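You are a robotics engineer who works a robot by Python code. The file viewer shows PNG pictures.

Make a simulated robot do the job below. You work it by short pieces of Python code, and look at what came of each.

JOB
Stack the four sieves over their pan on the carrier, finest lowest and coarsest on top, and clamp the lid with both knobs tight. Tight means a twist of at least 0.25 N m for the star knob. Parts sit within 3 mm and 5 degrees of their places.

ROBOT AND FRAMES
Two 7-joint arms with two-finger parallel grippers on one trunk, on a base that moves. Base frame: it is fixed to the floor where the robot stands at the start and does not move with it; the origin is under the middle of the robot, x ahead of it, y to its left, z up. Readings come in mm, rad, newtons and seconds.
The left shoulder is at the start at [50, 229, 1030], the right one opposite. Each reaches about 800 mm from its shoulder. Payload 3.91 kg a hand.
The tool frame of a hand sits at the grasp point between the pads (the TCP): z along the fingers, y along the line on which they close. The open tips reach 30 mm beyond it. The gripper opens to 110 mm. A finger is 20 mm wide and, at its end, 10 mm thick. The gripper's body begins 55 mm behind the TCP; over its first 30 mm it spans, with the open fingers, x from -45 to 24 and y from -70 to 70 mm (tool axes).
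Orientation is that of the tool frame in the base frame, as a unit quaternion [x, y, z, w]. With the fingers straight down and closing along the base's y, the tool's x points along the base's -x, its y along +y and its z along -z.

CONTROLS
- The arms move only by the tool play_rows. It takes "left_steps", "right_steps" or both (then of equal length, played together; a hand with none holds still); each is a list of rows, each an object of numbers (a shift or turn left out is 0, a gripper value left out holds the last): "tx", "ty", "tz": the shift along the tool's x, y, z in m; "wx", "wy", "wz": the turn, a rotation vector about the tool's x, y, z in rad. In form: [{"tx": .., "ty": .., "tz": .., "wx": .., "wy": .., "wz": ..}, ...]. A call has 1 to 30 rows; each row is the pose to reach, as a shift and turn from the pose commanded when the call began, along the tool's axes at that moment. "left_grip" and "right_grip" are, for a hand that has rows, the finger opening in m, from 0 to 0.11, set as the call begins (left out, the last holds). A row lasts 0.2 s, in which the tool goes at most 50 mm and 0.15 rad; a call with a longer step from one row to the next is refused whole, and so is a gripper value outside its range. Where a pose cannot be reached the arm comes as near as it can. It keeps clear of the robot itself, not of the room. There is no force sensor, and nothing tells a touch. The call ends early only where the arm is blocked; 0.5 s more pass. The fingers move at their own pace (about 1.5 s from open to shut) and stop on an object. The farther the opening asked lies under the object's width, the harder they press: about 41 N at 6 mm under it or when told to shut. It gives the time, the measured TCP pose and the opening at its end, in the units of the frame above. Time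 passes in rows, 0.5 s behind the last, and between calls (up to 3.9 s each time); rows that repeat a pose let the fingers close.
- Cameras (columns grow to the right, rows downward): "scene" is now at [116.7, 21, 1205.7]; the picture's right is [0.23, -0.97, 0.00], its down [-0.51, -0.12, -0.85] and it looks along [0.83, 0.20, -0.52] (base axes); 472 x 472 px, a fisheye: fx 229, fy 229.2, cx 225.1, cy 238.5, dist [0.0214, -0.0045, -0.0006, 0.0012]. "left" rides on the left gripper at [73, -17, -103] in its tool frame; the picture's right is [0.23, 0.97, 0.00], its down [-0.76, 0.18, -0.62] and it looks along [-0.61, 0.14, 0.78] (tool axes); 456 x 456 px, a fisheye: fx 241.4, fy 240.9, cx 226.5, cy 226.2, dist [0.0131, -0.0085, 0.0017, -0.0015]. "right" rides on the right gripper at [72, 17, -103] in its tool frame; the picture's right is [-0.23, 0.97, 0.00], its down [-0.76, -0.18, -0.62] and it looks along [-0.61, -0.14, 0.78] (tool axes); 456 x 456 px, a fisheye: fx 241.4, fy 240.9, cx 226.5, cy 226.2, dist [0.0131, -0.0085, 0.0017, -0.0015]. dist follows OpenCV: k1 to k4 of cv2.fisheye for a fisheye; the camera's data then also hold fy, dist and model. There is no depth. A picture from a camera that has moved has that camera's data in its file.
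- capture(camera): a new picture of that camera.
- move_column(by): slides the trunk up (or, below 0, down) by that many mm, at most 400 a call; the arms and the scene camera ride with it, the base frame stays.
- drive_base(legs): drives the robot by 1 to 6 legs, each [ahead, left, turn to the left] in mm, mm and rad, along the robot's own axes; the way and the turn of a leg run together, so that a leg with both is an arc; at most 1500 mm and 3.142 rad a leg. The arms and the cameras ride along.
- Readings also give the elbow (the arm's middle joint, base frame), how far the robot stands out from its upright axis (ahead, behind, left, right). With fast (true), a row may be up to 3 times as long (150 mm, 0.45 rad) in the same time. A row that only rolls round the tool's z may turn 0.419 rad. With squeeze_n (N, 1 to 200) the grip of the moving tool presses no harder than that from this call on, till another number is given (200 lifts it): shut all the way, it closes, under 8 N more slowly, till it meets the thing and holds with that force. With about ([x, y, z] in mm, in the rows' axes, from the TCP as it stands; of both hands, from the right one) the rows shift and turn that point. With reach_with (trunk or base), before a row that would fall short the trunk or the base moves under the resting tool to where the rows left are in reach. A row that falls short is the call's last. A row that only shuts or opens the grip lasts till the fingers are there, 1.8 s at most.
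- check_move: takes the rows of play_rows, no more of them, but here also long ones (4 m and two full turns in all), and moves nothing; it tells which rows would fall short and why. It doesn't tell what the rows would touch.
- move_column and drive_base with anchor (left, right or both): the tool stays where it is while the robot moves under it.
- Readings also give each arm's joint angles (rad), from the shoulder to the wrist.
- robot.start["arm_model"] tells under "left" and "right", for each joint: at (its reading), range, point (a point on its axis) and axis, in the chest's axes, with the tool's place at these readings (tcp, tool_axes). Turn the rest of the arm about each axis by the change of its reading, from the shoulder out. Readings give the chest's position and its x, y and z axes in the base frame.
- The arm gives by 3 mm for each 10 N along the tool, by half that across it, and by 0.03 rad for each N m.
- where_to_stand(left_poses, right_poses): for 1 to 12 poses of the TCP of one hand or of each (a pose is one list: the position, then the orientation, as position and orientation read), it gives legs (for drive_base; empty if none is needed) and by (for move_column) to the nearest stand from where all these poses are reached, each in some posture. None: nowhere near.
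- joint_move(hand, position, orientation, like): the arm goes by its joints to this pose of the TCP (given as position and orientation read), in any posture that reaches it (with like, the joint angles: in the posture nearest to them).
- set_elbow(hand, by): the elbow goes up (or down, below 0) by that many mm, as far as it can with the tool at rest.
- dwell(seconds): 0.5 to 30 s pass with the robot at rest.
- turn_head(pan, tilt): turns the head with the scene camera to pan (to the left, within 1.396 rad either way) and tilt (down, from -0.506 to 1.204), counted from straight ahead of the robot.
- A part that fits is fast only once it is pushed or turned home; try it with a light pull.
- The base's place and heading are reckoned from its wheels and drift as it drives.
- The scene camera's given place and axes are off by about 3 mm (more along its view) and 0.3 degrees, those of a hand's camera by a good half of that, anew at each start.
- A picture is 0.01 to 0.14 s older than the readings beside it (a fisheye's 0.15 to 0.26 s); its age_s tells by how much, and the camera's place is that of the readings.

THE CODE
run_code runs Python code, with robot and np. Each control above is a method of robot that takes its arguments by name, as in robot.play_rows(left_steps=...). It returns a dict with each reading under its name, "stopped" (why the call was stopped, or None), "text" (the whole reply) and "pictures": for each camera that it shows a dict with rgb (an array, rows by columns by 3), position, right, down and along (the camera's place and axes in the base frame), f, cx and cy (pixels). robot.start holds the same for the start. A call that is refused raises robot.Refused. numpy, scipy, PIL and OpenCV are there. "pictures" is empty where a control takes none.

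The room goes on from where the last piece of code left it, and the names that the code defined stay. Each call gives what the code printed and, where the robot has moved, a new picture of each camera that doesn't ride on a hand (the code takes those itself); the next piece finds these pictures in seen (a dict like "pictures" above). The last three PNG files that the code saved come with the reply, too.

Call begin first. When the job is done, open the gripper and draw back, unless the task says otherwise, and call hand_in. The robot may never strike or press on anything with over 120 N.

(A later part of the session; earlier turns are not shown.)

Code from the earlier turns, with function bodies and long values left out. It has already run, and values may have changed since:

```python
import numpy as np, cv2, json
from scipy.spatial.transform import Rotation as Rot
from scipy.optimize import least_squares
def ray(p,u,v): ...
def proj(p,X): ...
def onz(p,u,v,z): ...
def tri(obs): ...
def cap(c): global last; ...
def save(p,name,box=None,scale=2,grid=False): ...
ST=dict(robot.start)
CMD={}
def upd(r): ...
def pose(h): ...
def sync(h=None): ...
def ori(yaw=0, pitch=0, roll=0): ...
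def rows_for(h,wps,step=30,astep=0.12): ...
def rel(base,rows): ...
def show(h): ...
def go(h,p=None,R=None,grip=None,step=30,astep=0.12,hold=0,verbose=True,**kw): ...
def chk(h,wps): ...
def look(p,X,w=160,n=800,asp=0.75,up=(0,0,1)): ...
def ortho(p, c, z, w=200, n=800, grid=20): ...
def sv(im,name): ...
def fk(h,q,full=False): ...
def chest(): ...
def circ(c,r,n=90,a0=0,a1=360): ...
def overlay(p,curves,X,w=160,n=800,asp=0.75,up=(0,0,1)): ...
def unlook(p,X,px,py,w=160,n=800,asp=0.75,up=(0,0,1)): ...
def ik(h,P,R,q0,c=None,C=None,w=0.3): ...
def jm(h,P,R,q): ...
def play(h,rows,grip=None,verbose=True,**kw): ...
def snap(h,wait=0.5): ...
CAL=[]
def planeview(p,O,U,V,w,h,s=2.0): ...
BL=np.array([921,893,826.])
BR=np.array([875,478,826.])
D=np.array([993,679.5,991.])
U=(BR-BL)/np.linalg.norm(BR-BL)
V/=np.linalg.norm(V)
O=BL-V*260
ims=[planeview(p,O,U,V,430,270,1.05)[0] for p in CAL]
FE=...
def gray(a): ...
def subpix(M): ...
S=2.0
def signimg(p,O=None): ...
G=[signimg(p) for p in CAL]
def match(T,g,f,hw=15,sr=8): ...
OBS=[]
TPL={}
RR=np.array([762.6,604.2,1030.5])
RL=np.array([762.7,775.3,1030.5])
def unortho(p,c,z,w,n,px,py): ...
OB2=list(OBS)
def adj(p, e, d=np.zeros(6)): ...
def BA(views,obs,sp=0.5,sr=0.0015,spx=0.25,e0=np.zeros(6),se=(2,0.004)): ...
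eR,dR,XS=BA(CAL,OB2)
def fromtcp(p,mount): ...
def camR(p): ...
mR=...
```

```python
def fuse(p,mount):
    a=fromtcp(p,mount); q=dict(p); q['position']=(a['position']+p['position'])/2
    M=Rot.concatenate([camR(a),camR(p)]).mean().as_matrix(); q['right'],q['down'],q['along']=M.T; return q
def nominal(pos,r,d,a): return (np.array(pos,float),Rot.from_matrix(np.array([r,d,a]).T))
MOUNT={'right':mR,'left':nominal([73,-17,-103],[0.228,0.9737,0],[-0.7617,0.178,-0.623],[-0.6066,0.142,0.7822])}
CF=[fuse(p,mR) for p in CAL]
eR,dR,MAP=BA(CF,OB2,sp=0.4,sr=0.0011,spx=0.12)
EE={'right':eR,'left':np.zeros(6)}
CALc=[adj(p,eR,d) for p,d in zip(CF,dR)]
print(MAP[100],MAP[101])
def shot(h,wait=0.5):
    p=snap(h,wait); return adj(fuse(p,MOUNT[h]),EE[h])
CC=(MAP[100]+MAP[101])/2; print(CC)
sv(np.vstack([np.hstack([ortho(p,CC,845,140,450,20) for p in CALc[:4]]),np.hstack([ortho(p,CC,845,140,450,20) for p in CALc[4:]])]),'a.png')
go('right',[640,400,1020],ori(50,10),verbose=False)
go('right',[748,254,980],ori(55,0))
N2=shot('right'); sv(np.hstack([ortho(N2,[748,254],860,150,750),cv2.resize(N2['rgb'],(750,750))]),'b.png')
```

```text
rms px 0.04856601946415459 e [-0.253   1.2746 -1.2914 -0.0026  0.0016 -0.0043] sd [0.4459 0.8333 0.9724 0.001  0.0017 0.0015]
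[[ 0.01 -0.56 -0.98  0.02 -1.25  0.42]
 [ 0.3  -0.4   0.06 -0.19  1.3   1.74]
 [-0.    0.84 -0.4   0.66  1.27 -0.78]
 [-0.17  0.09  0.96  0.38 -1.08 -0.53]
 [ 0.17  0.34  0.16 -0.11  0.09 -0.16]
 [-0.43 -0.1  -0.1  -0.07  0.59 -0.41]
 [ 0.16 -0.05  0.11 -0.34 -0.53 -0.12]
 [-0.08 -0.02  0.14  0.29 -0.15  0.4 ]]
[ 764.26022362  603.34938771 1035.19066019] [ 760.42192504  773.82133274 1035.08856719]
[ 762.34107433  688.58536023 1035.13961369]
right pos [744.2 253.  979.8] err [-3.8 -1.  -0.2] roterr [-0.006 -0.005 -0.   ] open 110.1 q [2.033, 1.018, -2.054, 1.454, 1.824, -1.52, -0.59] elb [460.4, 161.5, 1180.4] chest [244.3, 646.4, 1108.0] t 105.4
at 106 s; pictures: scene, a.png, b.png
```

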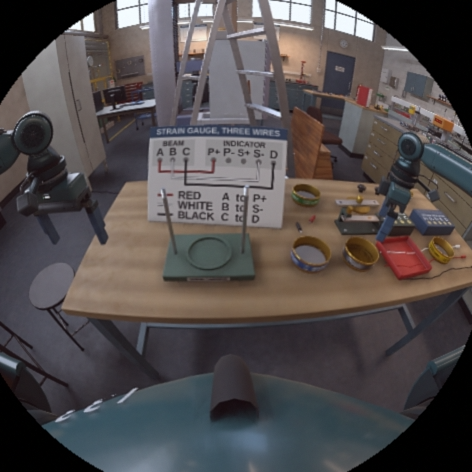

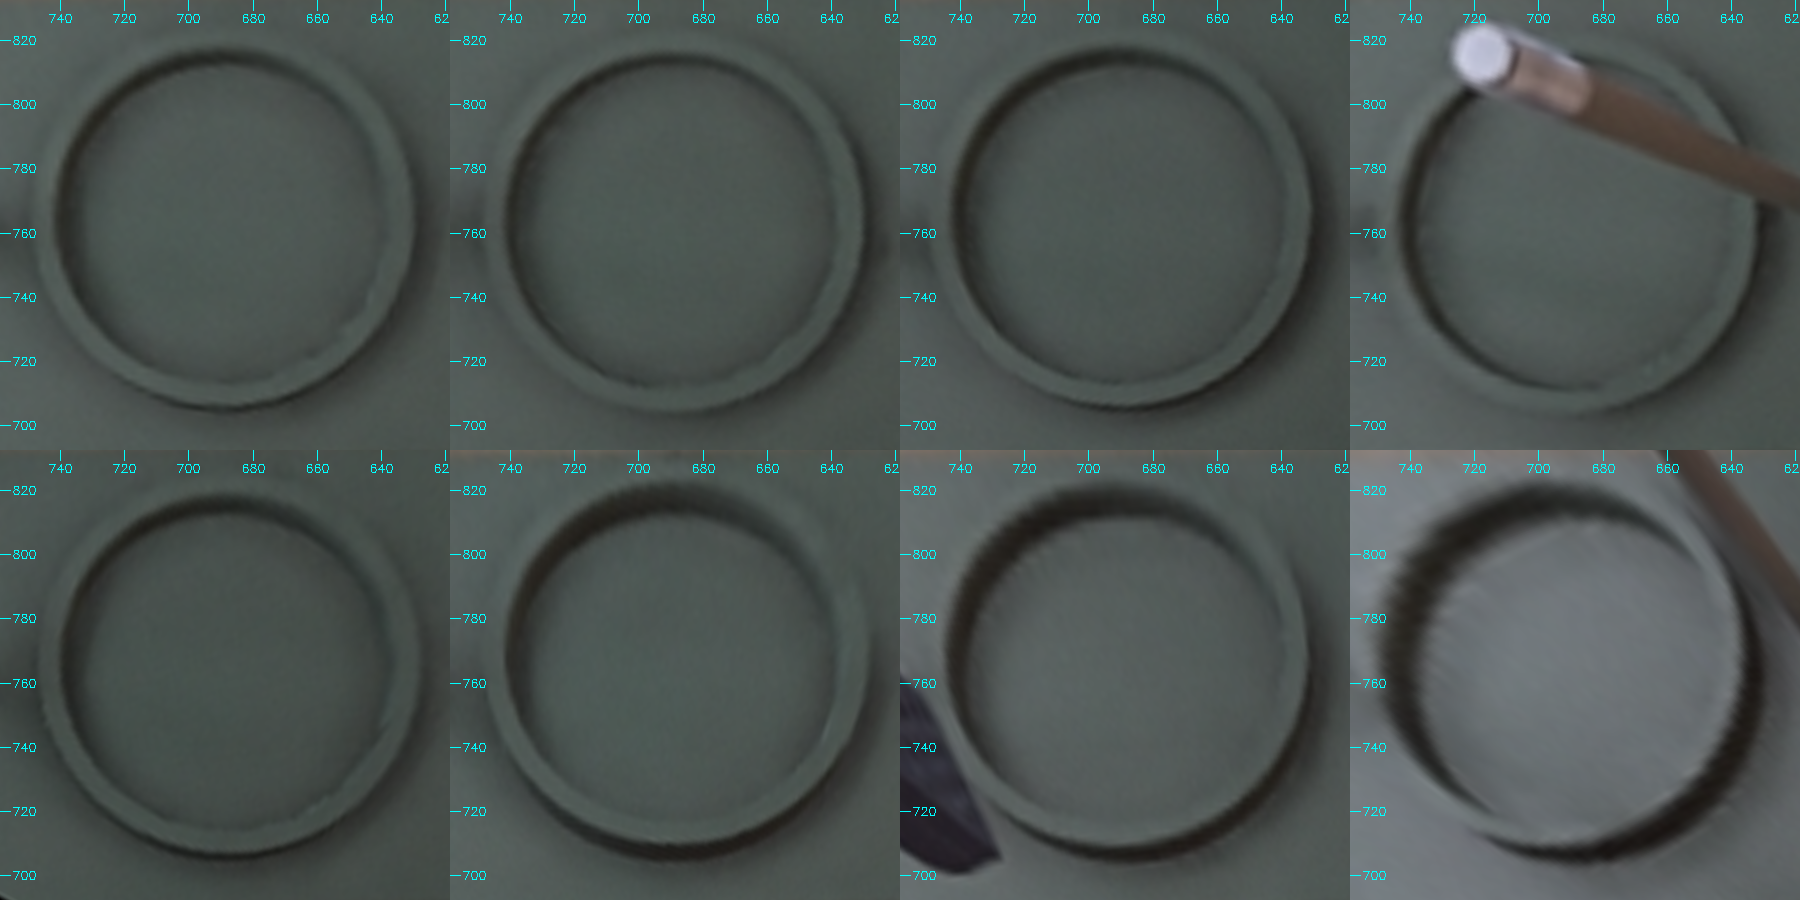

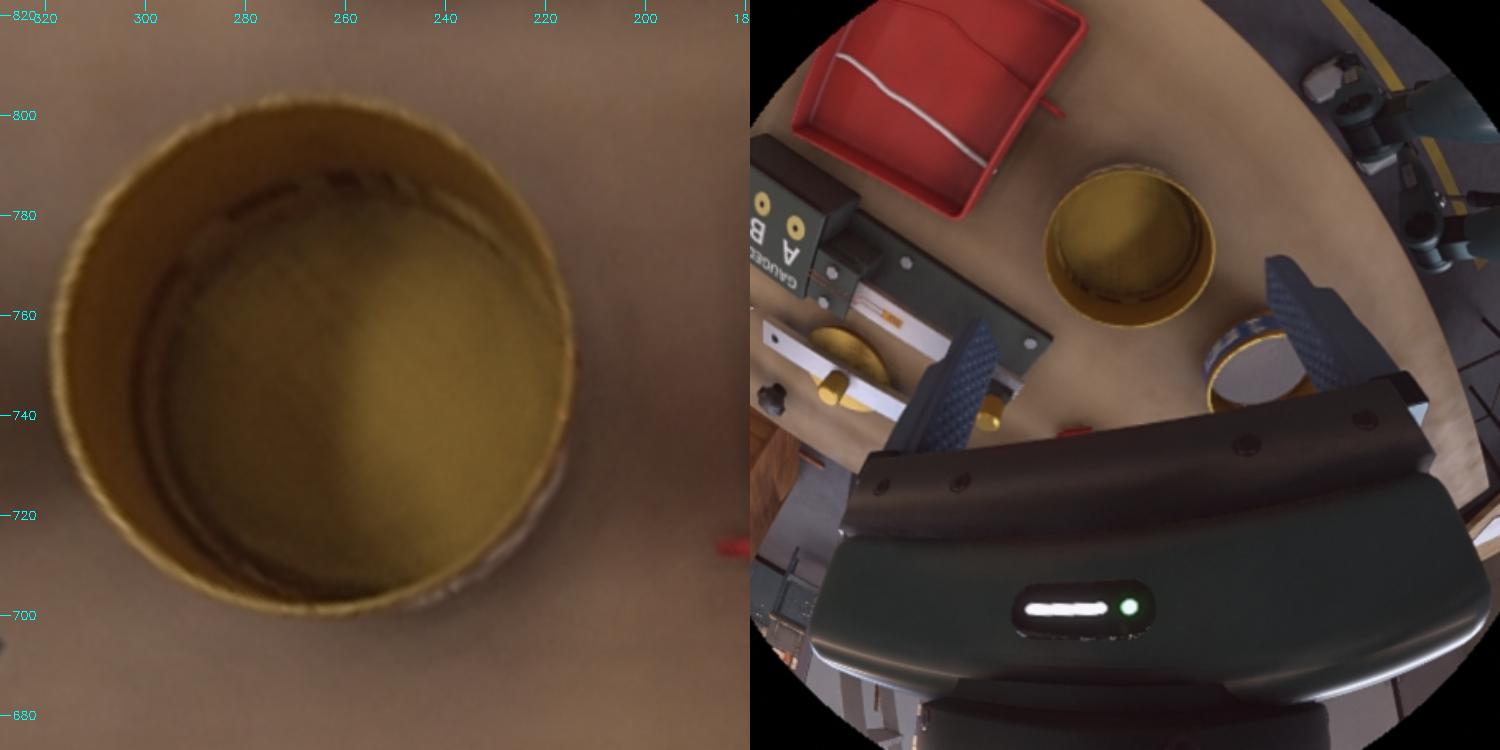

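```python
from scipy.ndimage import map_coordinates, gaussian_filter1d
def ridge_pts(p,c,r,sr=5,n=120,axes=None,minv=4):
    g=p['rgb'].astype(np.float32); g=0.5*g[...,0]+0.5*g[...,1]
    a=np.radians(np.arange(n)*360/n); rr=r+np.arange(-sr-3,sr+3.01,0.2)
    E1,E2=(np.array([1.,0,0]),np.array([0,1.,0])) if axes is None else axes
    Q=np.array(c)+rr[None,:,None]*(np.cos(a)[:,None,None]*E1+np.sin(a)[:,None,None]*E2)
    uv=proj(p,Q.reshape(-1,3)); I=map_coordinates(g,[uv[:,1],uv[:,0]],order=3,mode='nearest').reshape(n,-1); uv=uv.reshape(n,-1,2)
    I=gaussian_filter1d(I,1.0,axis=0,mode='wrap')
    k=11; Rg=np.minimum(I[:,k:-k]-I[:,:-2*k],I[:,k:-k]-I[:,2*k:]); Rm=(2*I[:,k:-k]-I[:,:-2*k]-I[:,2*k:])
    out=[]
    for i in range(n):
        sc=np.where(Rg[i]>minv,Rm[i],-1); j=np.argmax(sc)
        if sc[j]>0 and 1<j<len(sc)-2: out.append(uv[i,j+k])
    return np.array(out)
def fitrim(ps,c,r=50.3,freez=True,freer=False,sr=6,verbose=True):
    c=np.array(c,float)
    for s_ in (sr,2.5,1.5):
        P=[ridge_pts(p,c,r,s_) for p in ps]; Ds=[np.array([ray(p,*u) for u in q]) for p,q in zip(ps,P)]
        def f(x):
            z=x[2] if freez else c[2]; rr=x[3] if freer else r; o=[]
            for p,D in zip(ps,Ds):
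                X=p['position']+D*((z-p['position'][2])/D[:,2])[:,None]; o.append(np.hypot(X[:,0]-x[0],X[:,1]-x[1])-rr)
            return np.r_[np.concatenate(o),1e-3*(x[2]-c[2]),1e-3*(x[3]-r)]
        s=least_squares(f,np.r_[c,r],loss='cauchy',f_scale=0.4); c=s.x[:3].copy(); r=s.x[3] if freer else r
    if verbose: print('rim',c.round(2),round(r,2),'n',[len(q) for q in P],'med',np.median(np.abs(s.fun)).round(2))
    return c
fitrim([N2],[752,266,861],freez=False,freer=True)
go('right',[700,230,930],ori(30,15),verbose=False); N3=shot('right')
go('right',[752,266,915],ori(55,0)); N4=shot('right'); show('right')
c=fitrim([N2,N3,N4],[752,266,861],freer=True)
for p in(N2,N3,N4): fitrim([p],c,freez=False,freer=True)
sv(np.hstack([overlay(p,[circ(c,50.3)],c,130,600,1) for p in(N2,N3,N4)]),'a.png')
```

```text
rim [752.03 266.28 861.  ] 51.0 n [115] med 0.11
right pos [750.8 267.2 916.2] err [-1.2  1.2  1.2] roterr [-0.006 -0.001 -0.   ] open 110.1 q [1.946, 0.981, -2.126, 1.468, 1.81, -1.363, -0.555] elb [472.2, 165.3, 1164.7] chest [245.6, 646.5, 1105.9] t 109.1
right pos [750.7 268.1 916.1] err [-1.3  2.1  1.1] roterr [-0.006 -0.001  0.004] open 110.1 q [1.946, 0.983, -2.126, 1.471, 1.808, -1.361, -0.552] elb [471.4, 168.4, 1162.8] chest [245.3, 646.1, 1105.9] t 109.6
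rim [752.01 266.52 861.84] 50.78 n [114, 104, 99] med 0.32
rim [751.78 266.04 861.84] 50.81 n [115] med 0.11
rim [752.07 267.12 861.84] 51.0 n [103] med 0.12
rim [752.53 266.9  861.84] 50.38 n [106] med 0.1
at 110 s; pictures: scene, a.png
```

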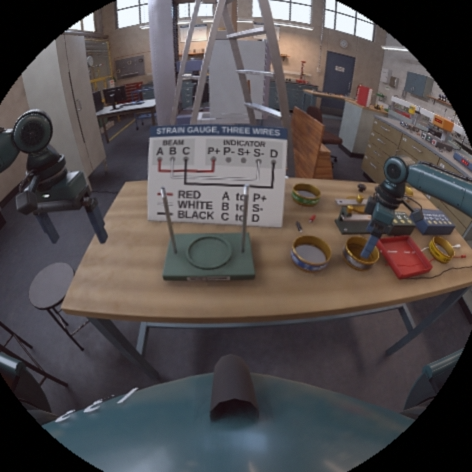

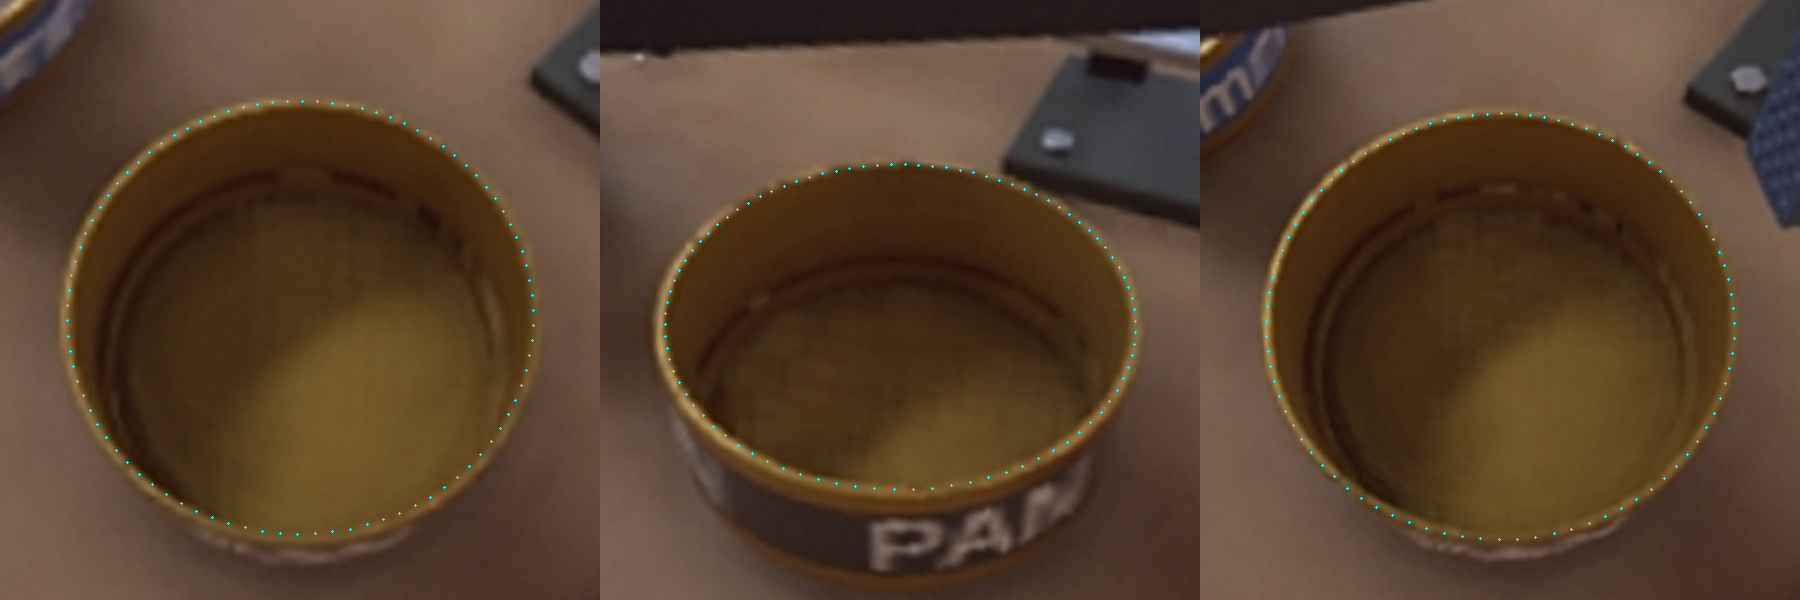

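```python
RIM=50.7
def toolcam(p):
    # the picture with its camera given in the tool frame (no reading noise)
    h=p['h']; q=dict(p); q['position']=MOUNT[h][0].copy(); q['right'],q['down'],q['along']=MOUNT[h][1].as_matrix().T
    return adj(q,EE[h])
def cmdcam(p,P=None,R=None):
    # the picture as if the tool stood exactly at the commanded pose
    q=toolcam(p); P=CMD[p['h']][0] if P is None else P; R=CMD[p['h']][1] if R is None else R
    q['position']=P+R.apply(q['position'])
    for k in('right','down','along'): q[k]=R.apply(q[k])
    return q
for i in range(6):
    p=shot('right',1.0); c1=fitrim([cmdcam(p)],[752,266,861.8],RIM,verbose=False); c2=fitrim([p],[752,266,861.8],RIM,verbose=False)
    print(ST['t'],'in cmd frame',c1.round(2),'by readings',c2.round(2),'tcp err',(pose('right')[0]-CMD['right'][0]).round(1),ST['chest position'])
def dots(p,X,scale=2,box=(0,0,456,456)):
    im=cv2.resize(p['rgb'][box[1]:box[3],box[0]:box[2]],None,fx=scale,fy=scale,interpolation=cv2.INTER_CUBIC)
    for u,v in proj(p,X): cv2.circle(im,(int(round((u-box[0]+.5)*scale)),int(round((v-box[1]+.5)*scale))),1,(0,255,255),-1)
    return im
F=[(x,y,z) for y in(-55,55) for x in(-10,10) for z in np.arange(-50,31,5)]+[(x,y,30) for y in(-55,55,-65,65) for x in np.arange(-10,11,2)]
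sv(dots(toolcam(p),F,4,(60,120,440,320)),'a.png')
```

```text
110.6 in cmd frame [754.78 265.52 860.3 ] by readings [752.91 267.28 860.69] tcp err [-1.3  2.   1.1] [245.3, 646.1, 1105.9]
111.6 in cmd frame [754.79 265.48 860.35] by readings [752.9  267.26 860.7 ] tcp err [-1.3  2.   1.1] [245.3, 646.1, 1105.9]
112.6 in cmd frame [754.79 265.47 860.34] by readings [752.9  267.22 860.72] tcp err [-1.3  2.   1.1] [245.3, 646.1, 1105.9]
113.6 in cmd frame [754.79 265.49 860.33] by readings [752.9  267.26 860.7 ] tcp err [-1.3  2.   1.1] [245.3, 646.1, 1105.9]
114.6 in cmd frame [754.78 265.49 860.32] by readings [752.9  267.25 860.72] tcp err [-1.3  2.   1.1] [245.3, 646.1, 1105.9]
115.6 in cmd frame [754.79 265.49 860.3 ] by readings [752.89 267.24 860.73] tcp err [-1.3  2.   1.1] [245.3, 646.1, 1105.9]
at 116 s; pictures: scene, a.png
```

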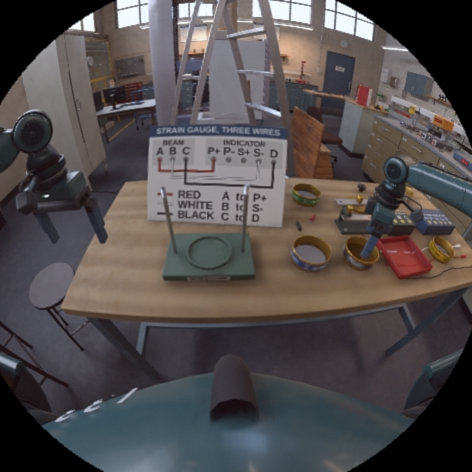

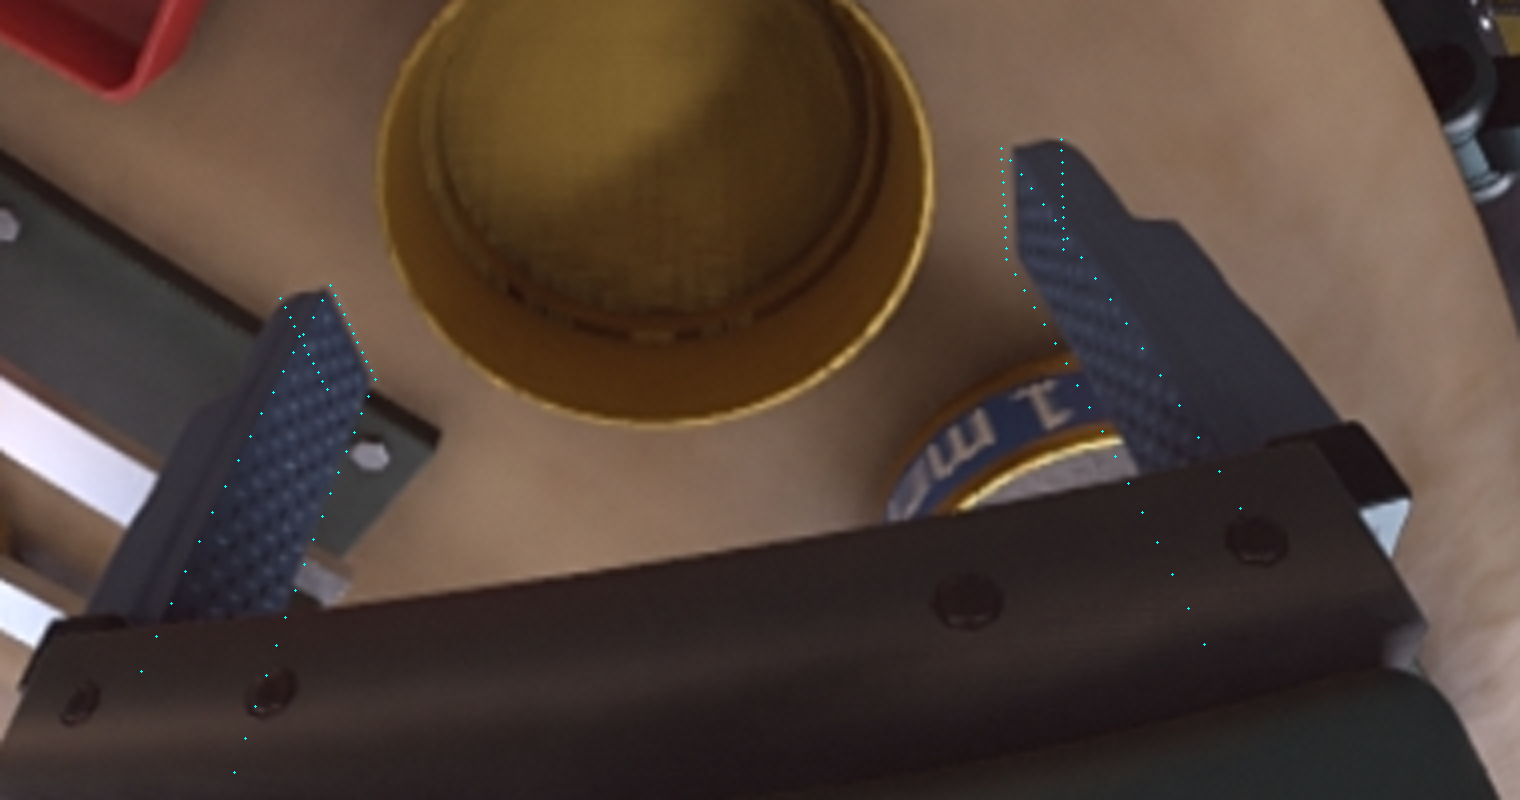

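```python
RIM=50.5
def rim_off(h,cguess,sr=6,verbose=True):
    # rim centre relative to the TCP, in base axes (uses the commanded orientation)
    p=shot(h); q=cmdcam(p); c=fitrim([q],cguess,RIM,sr=sr,verbose=False)
    off=c-CMD[h][0]
    if verbose: print('rim - tcp',off.round(2),'tool axes',CMD[h][1].inv().apply(off).round(2),'tcp err',(pose(h)[0]-CMD[h][0]).round(1))
    return off,p
def nudge(h,d,step=10,**kw): return go(h,CMD[h][0]+np.array(d,float),step=step,verbose=False,**kw)
go('right',[754.5,265.5,900],step=10,verbose=False)
for i in range(3):
    off,p=rim_off('right',[*CMD['right'][0][:2],861])
    if np.hypot(*off[:2])<0.7: break
    nudge('right',[off[0],off[1],0])
go('right',[*CMD['right'][0][:2],884],step=6,verbose=False)
off,p=rim_off('right',[*CMD['right'][0][:2],861]); show('right')
save(p,'a.png',(60,60,440,320),3)
```

```text
rim - tcp [ -0.2    0.95 -38.08] tool axes [-0.67  0.71 38.08] tcp err [-1.7 -0.1 -0.2]
rim - tcp [ -0.16  -0.05 -38.3 ] tool axes [ 0.13  0.11 38.3 ] tcp err [-0.9 -0.4  0.4]
rim - tcp [ -0.16  -0.05 -22.72] tool axes [ 0.13  0.1  22.72] tcp err [-1.7 -1.3  2.2]
right pos [752.6 265.2 886.2] err [-1.7 -1.3  2.2] roterr [-0.006 -0.001  0.004] open 110.1 q [1.873, 0.972, -2.124, 1.45, 1.787, -1.297, -0.555] elb [479.5, 169.3, 1155.1] chest [245.3, 646.1, 1105.9] t 119.3
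at 119 s; pictures: scene, a.png
```

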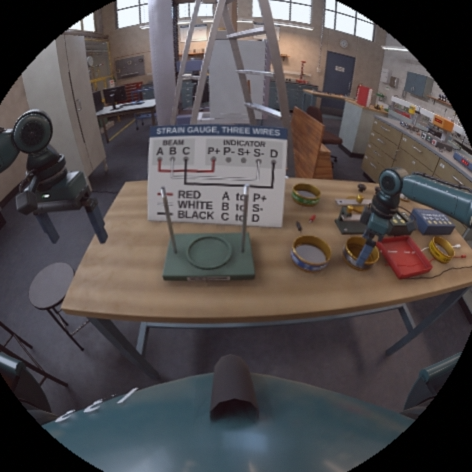

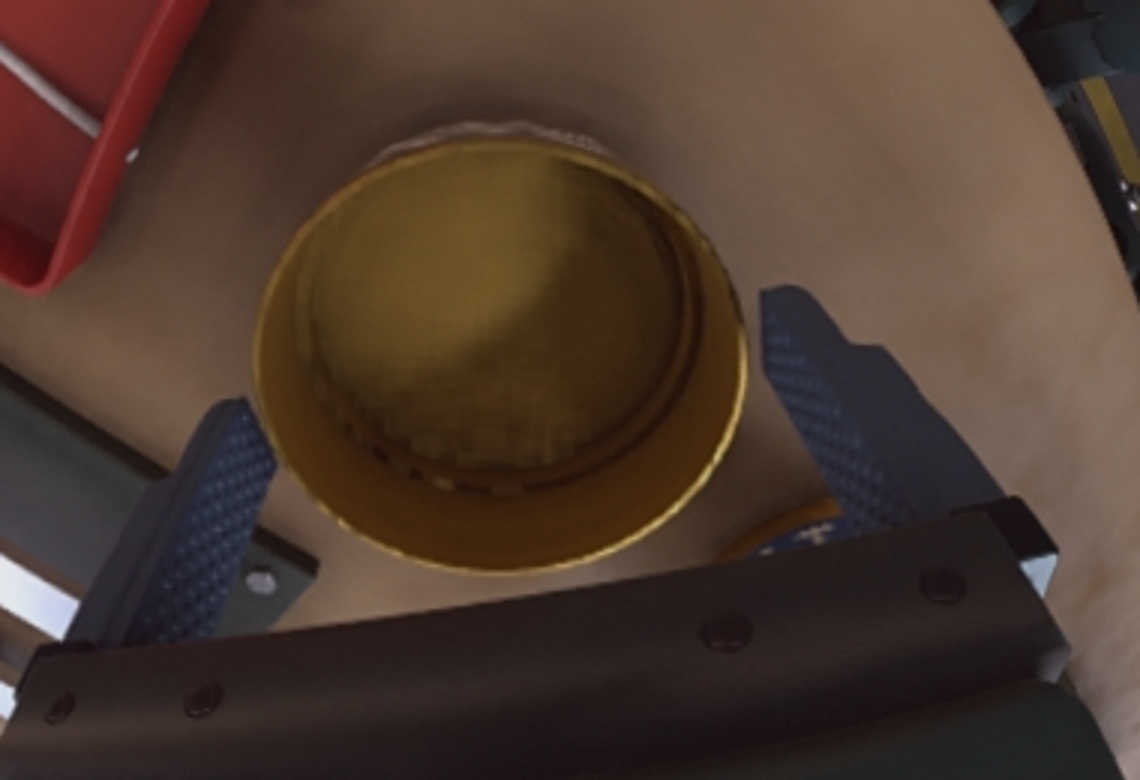

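```python
def grip(h,w,sq=None,n=1):
    kw={} if sq is None else dict(squeeze_n=sq)
    play(h,[CMD[h]]*n,grip=w,verbose=False,**kw); print('opening',ST[h+'_opening'],'t',ST['t'])
nudge('right',[0,0,-16],step=6)
off,p=rim_off('right',[*CMD['right'][0][:2],861])
grip('right',0,25,6)
off,p=rim_off('right',[*CMD['right'][0][:2],861])
Z_GRASP=CMD['right'][0][2]
nudge('right',[0,0,40],step=10)
off,p=rim_off('right',CMD['right'][0]+off); show('right'); HOLD=off.copy()
save(p,'a.png',(60,60,440,320),3)
```

```text
rim - tcp [-0.11 -0.19 -6.88] tool axes [ 0.22 -0.02  6.88] tcp err [-1.2 -0.3  0.4]
opening 103.8 t 122.5
rim - tcp [-0.61  0.28 -7.24] tool axes [0.12 0.66 7.24] tcp err [-1.1 -0.4  0.6]
rim - tcp [-0.58  0.34 -7.32] tool axes [0.05 0.67 7.32] tcp err [ 0.3 -1.1  0.6]
right pos [754.6 265.4 908.6] err [ 0.3 -1.1  0.6] roterr [-0.003 -0.004 -0.   ] open 103.8 q [1.913, 0.976, -2.112, 1.452, 1.799, -1.346, -0.564] elb [476.0, 168.9, 1161.2] chest [246.2, 645.5, 1107.5] t 124.8
at 125 s; pictures: scene, a.png
```

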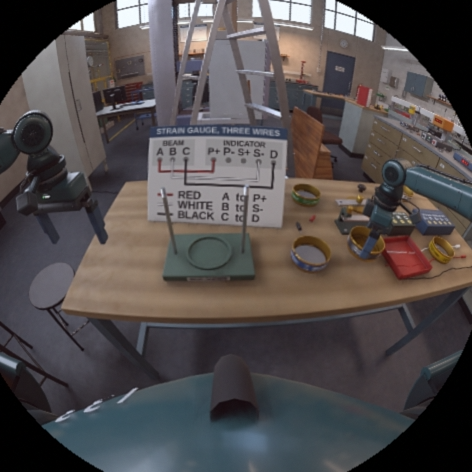

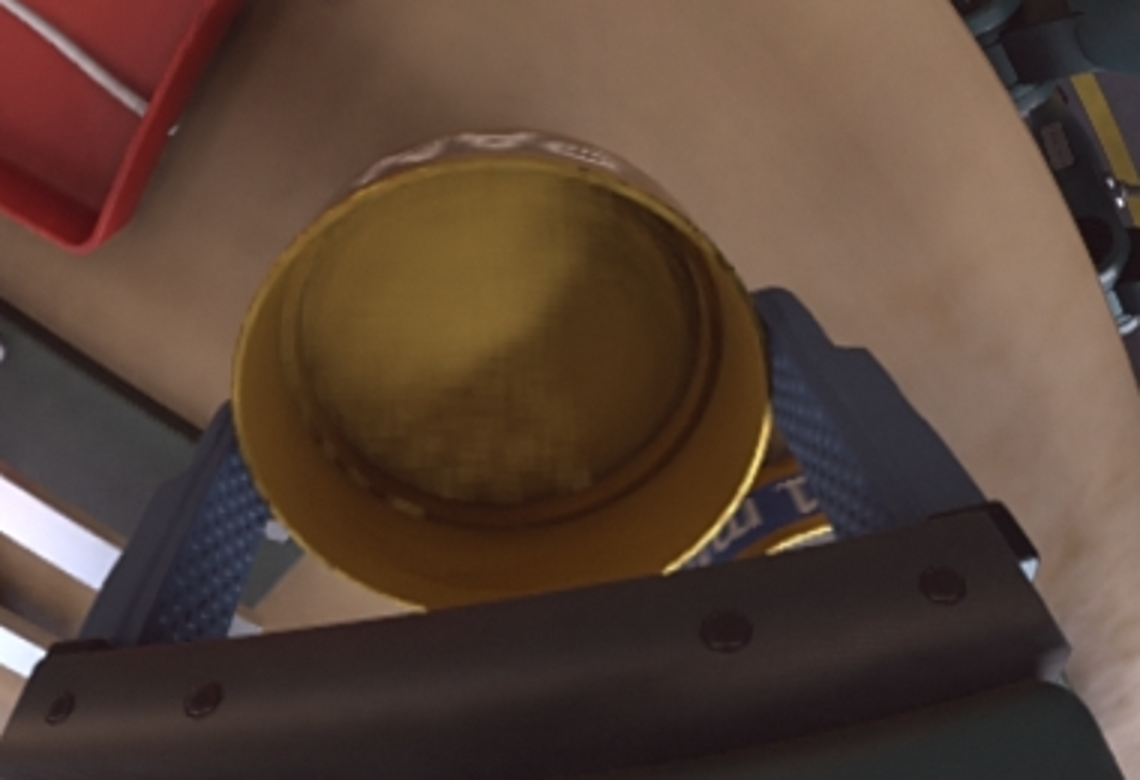

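```python
ids=[j for j in MAP if j<100 and j in TPL]
# refit the sign plane so that template j sits at its mapped 3D point
Xs=np.array([MAP[j] for j in ids]); ab=np.array([np.round(FE[j]*S)/S for j in ids])
sol=np.linalg.lstsq(np.c_[np.ones(len(ab)),ab],Xs,rcond=None)[0]; print('plane res',np.abs(np.c_[np.ones(len(ab)),ab]@sol-Xs).max())
def locate(p,sr=10,sp=3,srot=0.006,verbose=True,thr=0.88,extra=()):
    q=p
    for it in range(2):
        g=signimg(q); ob=[]
        for j in ids:
            s,ab_=match(TPL[j],g,FE[j],sr=sr if it==0 else 5)
            if s>thr: ob.append((MAP[j],proj(q,O+ab_[0]*U+ab_[1]*V)[0]))
        if len(ob)<4: print('locate: only',len(ob)); return None
        ob+=list(extra)
        X=np.array([o[0] for o in ob]);uv=np.array([o[1] for o in ob])
        f=lambda d: np.r_[((proj(adj(p,np.zeros(6),d),X)-uv)/0.15).ravel(),d[:3]/sp,d[3:]/srot]
        s=least_squares(f,np.zeros(6),x_scale=[1,1,1,.003,.003,.003],loss='soft_l1'); q=adj(p,np.zeros(6),s.x)
    if verbose: print('locate n',len(ob),'rms',(np.sqrt(np.mean(s.fun[:-6]**2))*.15).round(2),'d',s.x[:3].round(2),(s.x[3:]*1000).round(1))
    return q
def tool_of(q):
    t=toolcam(q); R=camR(q)*camR(t).inv(); return q['position']-R.apply(t['position']),R
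go('right',[740,300,1110],ori(60,0),verbose=False)
go('right',[CC[0],CC[1],1110],ori(60,0))
p=shot('right'); q=locate(p)
P,R=tool_of(q); print('tool in map',P.round(2),(R*CMD['right'][1].inv()).as_rotvec().round(4))
chk('left',[([620,870,960],ori(-50,30))])
go('left',[620,870,960],ori(-50,30))
l=shot('left'); save(p,'a.png'); save(l,'b.png')
```

```text
plane res 3.147188609822365
right pos [ 760.   686.5 1110.1] err [-2.3 -2.1  0.1] roterr [-0.002 -0.004  0.003] open 103.8 q [2.093, -0.089, -1.843, 0.853, 2.168, -1.686, -0.141] elb [564.1, 461.8, 1253.4] chest [244.6, 644.3, 1105.5] t 129.8
locate n 12 rms 0.02 d [0.1  0.83 0.16] [ 0.  -0.9 -0.3]
tool in map [ 760.38  687.73 1110.6 ] [ 0.0051 -0.0001 -0.001 ]
every row is in reach
left pos [619.7 869.5 959.3] err [-0.3 -0.5 -0.7] roterr [-0.003  0.003  0.003] open 110.1 q [1.866, 1.389, -1.813, 2.353, 1.588, -1.047, 0.098] elb [369.9, 1174.0, 1125.8] chest [244.9, 646.4, 1107.8] t 132.4
at 133 s; pictures: scene, a.png, b.png
```

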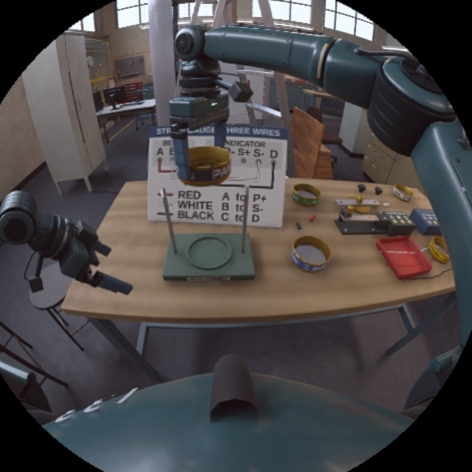

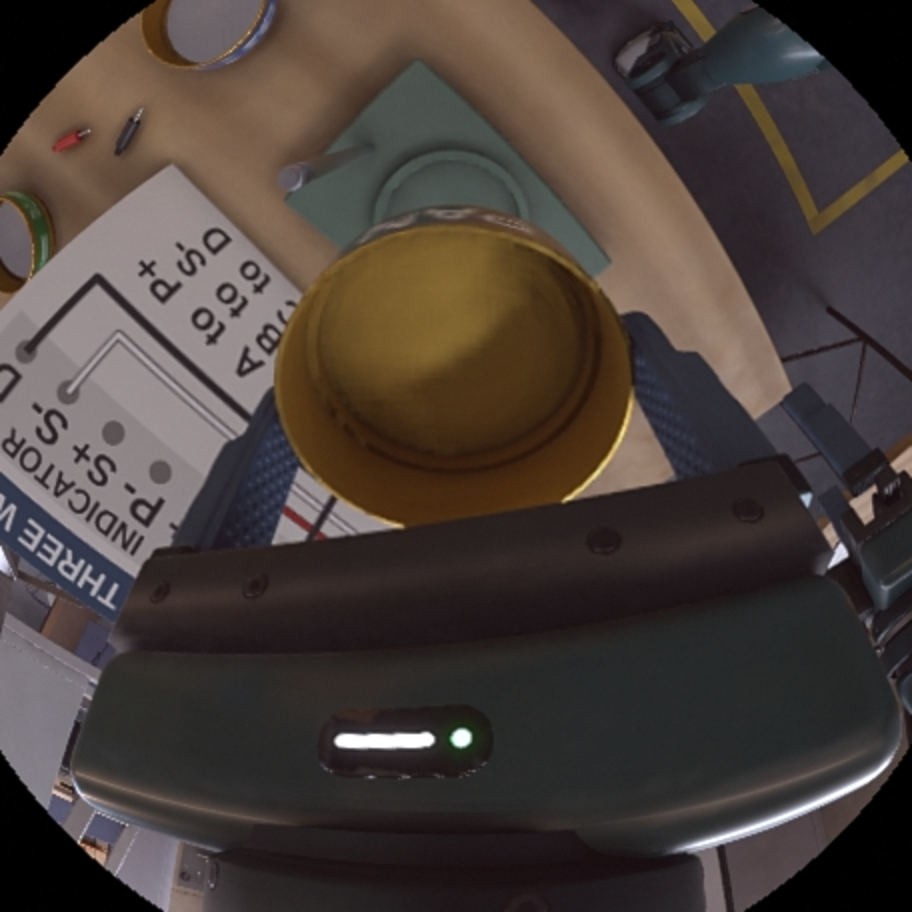

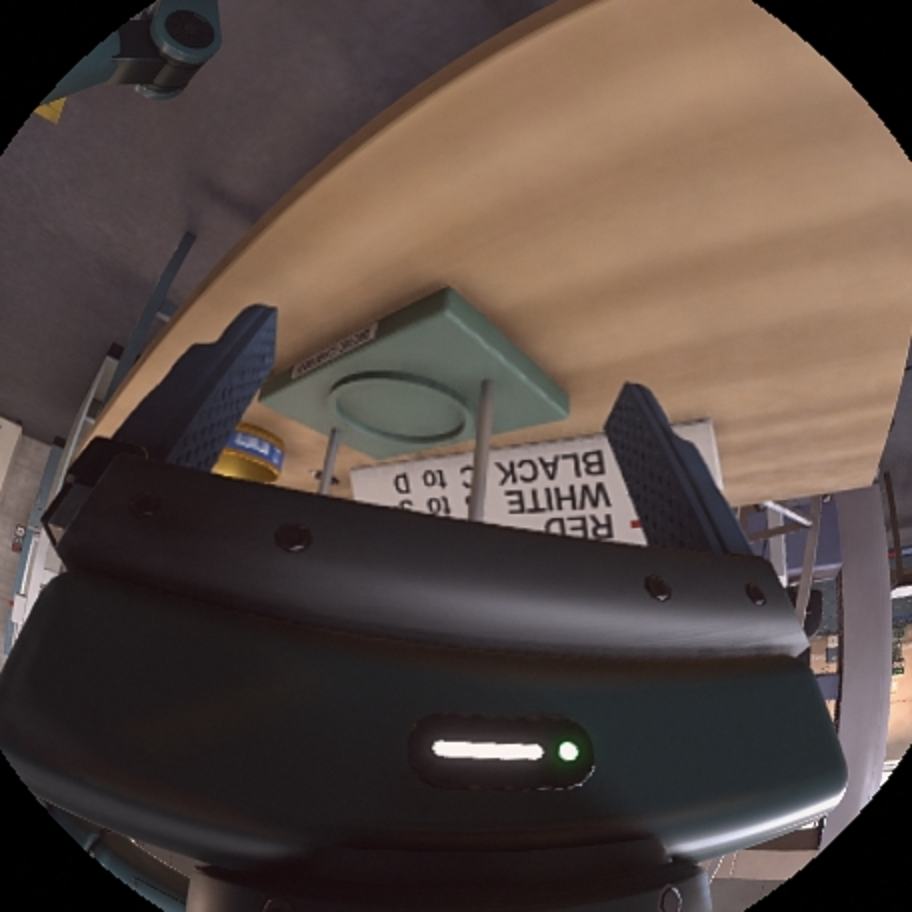

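```python
chk('left',[([630,830,950],ori(-45,65))])
go('left',[630,830,950],ori(-45,65))
go('right',[CC[0]+2,CC[1]+0.5,1000],step=15)
p=shot('right'); q=locate(p)
if q: P,R=tool_of(q); print('tool in map',P.round(2),(R*CMD['right'][1].inv()).as_rotvec().round(4))
l=shot('left',0); sv(look(l,[762,688,980],420,900,1),'a.png'); save(p,'b.png')
upd(robot.turn_head(pan=0.05,tilt=0.5)); H=cap('scene'); sv(look(H,[762,688,1020],450,900,1),'c.png')
```

```text
every row is in reach
left pos [629.7 829.9 948.6] err [-0.3 -0.1 -1.4] roterr [ 0.001  0.    -0.   ] open 110.1 q [1.562, 1.522, -1.918, 2.473, 0.604, -0.288, 0.747] elb [328.6, 1187.1, 1100.0] chest [245.0, 646.4, 1107.8] t 134.6
right pos [ 763.8  690.1 1001.5] err [-0.5  1.   1.5] roterr [-0.002 -0.004 -0.   ] open 103.8 q [1.958, -0.044, -1.937, 1.051, 2.101, -1.452, -0.058] elb [585.8, 446.0, 1214.5] chest [246.5, 646.0, 1105.6] t 137.2
locate n 12 rms 0.16 d [ 0.04 -0.17 -0.5 ] [-0.4  0.8 -0. ]
tool in map [ 763.28  690.17 1001.11] [ 0.0056  0.0019 -0.0003]
at 139 s; pictures: scene, a.png, b.png, c.png
```

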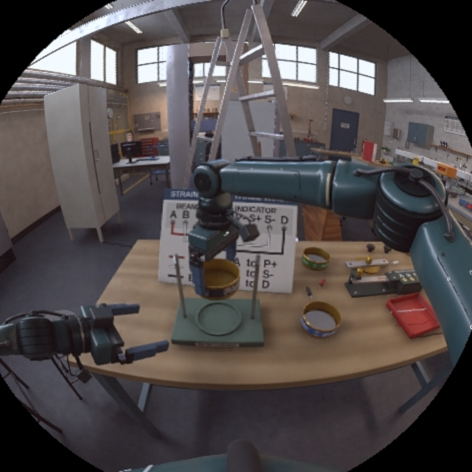

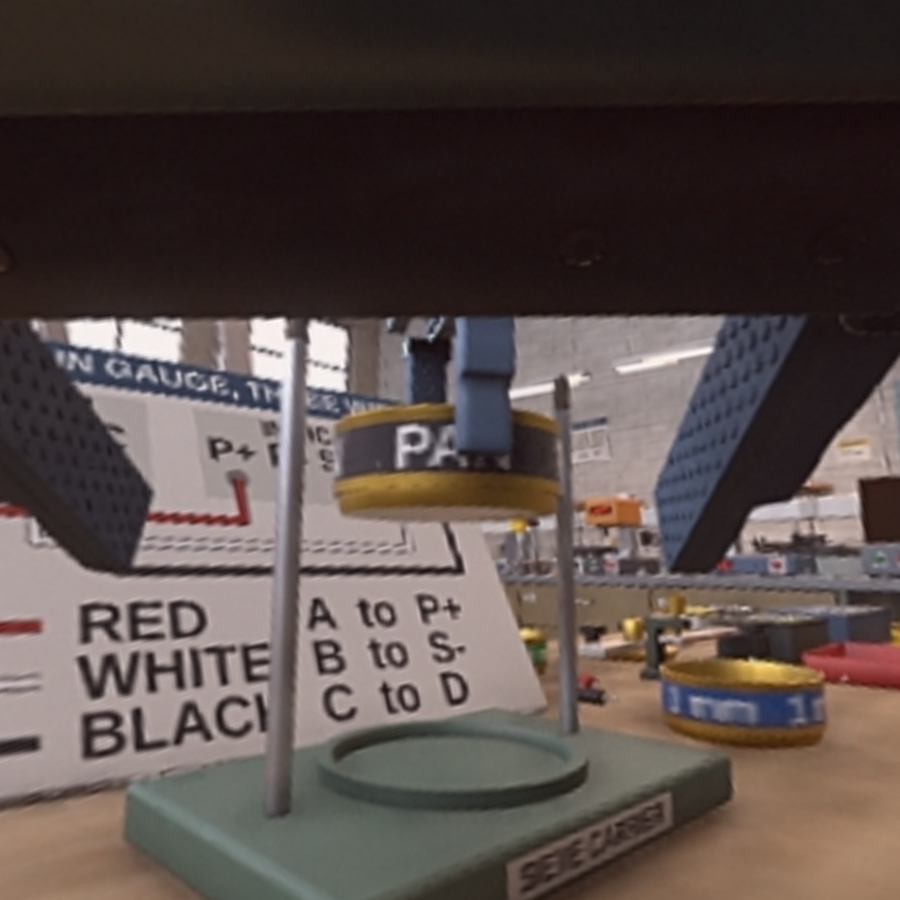

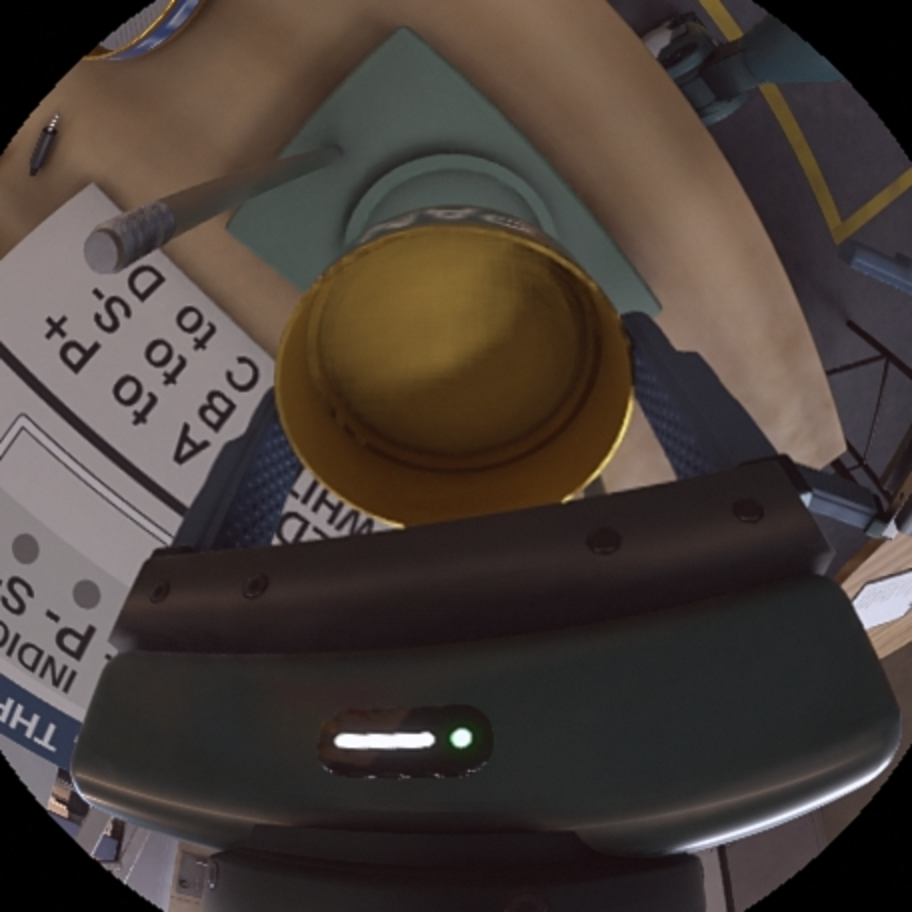

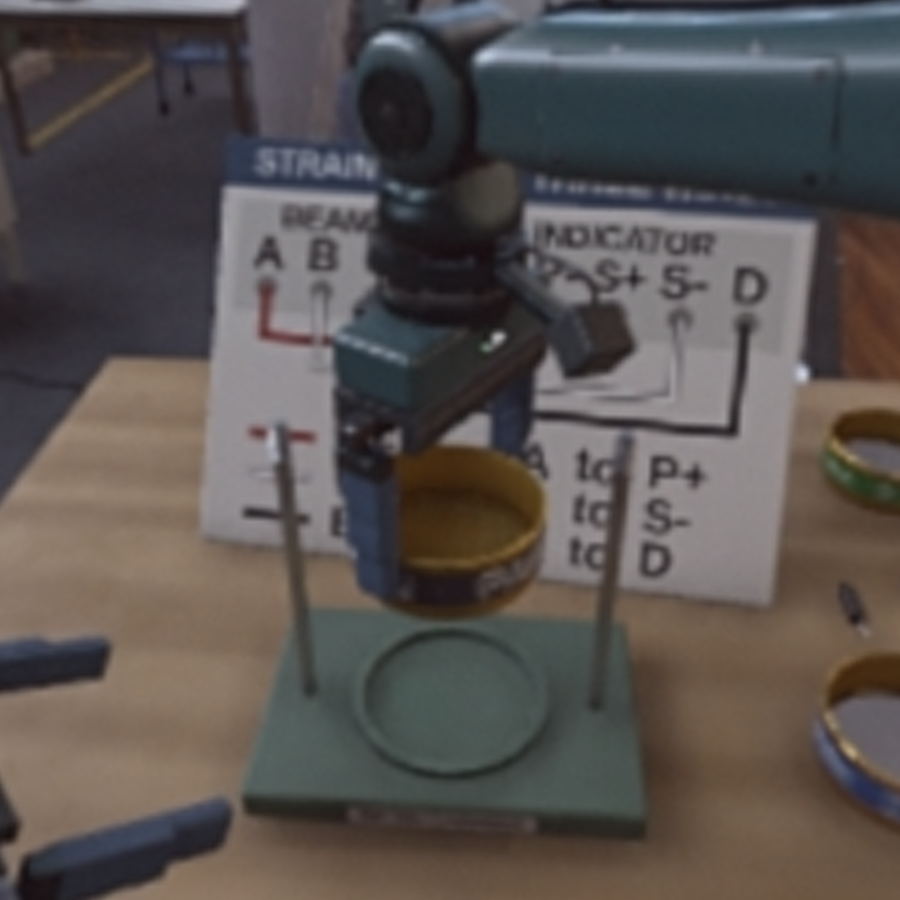

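```python
HT=CMD['right'][1].inv().apply([0,0,0])
def held_rim(p,guess=(0,0.6,7)):
    t=toolcam(p); F=Rot.from_quat([0,1,0,0]); q=dict(t)
    q['position']=F.apply(t['position'])
    for k in('right','down','along'): q[k]=F.apply(t[k])
    return F.inv().apply(fitrim([q],F.apply(guess),RIM,sr=3,verbose=False))
def where(h='right',pt=None,verbose=True):
    p=shot(h); q=locate(p,verbose=verbose)
    if q is None: q=p
    P,R=tool_of(q); pt=held_rim(p) if pt is None else np.array(pt,float); X=P+R.apply(pt)
    if verbose: print('held',pt.round(2),'in map',X.round(2),'minus centre',(X-CC)[:2].round(2),'tilt',(R*CMD[h][1].inv()).as_rotvec().round(4))
    return X,q
go('right',[CC[0]+1.3,CC[1]-1,945],step=12); X,q=where()
go('right',[*(CMD['right'][0][:2]-(X-CC)[:2]),905],step=10); X,q=where()
l=shot('left',0); lq=locate(l) or l
cur=[circ([CC[0],CC[1],848],50),circ(X,51.5),circ(X-[0,0,42],49)]
sv(np.vstack([look(lq,[762,688,865],200,1000,0.5),overlay(lq,cur,[762,688,865],200,1000,0.5)]),'a.png'); save(q,'b.png')
```

```text
right pos [763.1 688.4 945.7] err [-0.5  0.8  0.7] roterr [-0.003 -0.002  0.002] open 103.8 q [1.88, -0.035, -1.993, 1.101, 2.056, -1.346, -0.031] elb [594.2, 444.7, 1191.2] chest [246.0, 645.7, 1106.4] t 140.2
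locate n 6 rms 0.11 d [ 0.45 -0.31 -0.39] [ 1.   1.7 -0.7]
held [0.22 0.68 7.18] in map [762.5  688.3  938.56] minus centre [ 0.16 -0.28] tilt [ 0.0064  0.0039 -0.0004]
right pos [761.3 688.9 905.8] err [-2.2  1.   0.8] roterr [-0.003 -0.002 -0.   ] open 103.8 q [1.81, -0.042, -2.012, 1.11, 2.004, -1.288, -0.012] elb [599.1, 448.9, 1169.7] chest [245.8, 645.7, 1106.4] t 142.2
locate: only 3
held [0.25 0.74 7.17] in map [760.68 688.85 899.17] minus centre [-1.66  0.26] tilt [0.0045 0.0017 0.0004]
locate n 13 rms 0.18 d [ 0.71 -0.25  0.66] [-4.2 -1.   5.9]
at 143 s; pictures: scene, a.png, b.png
```

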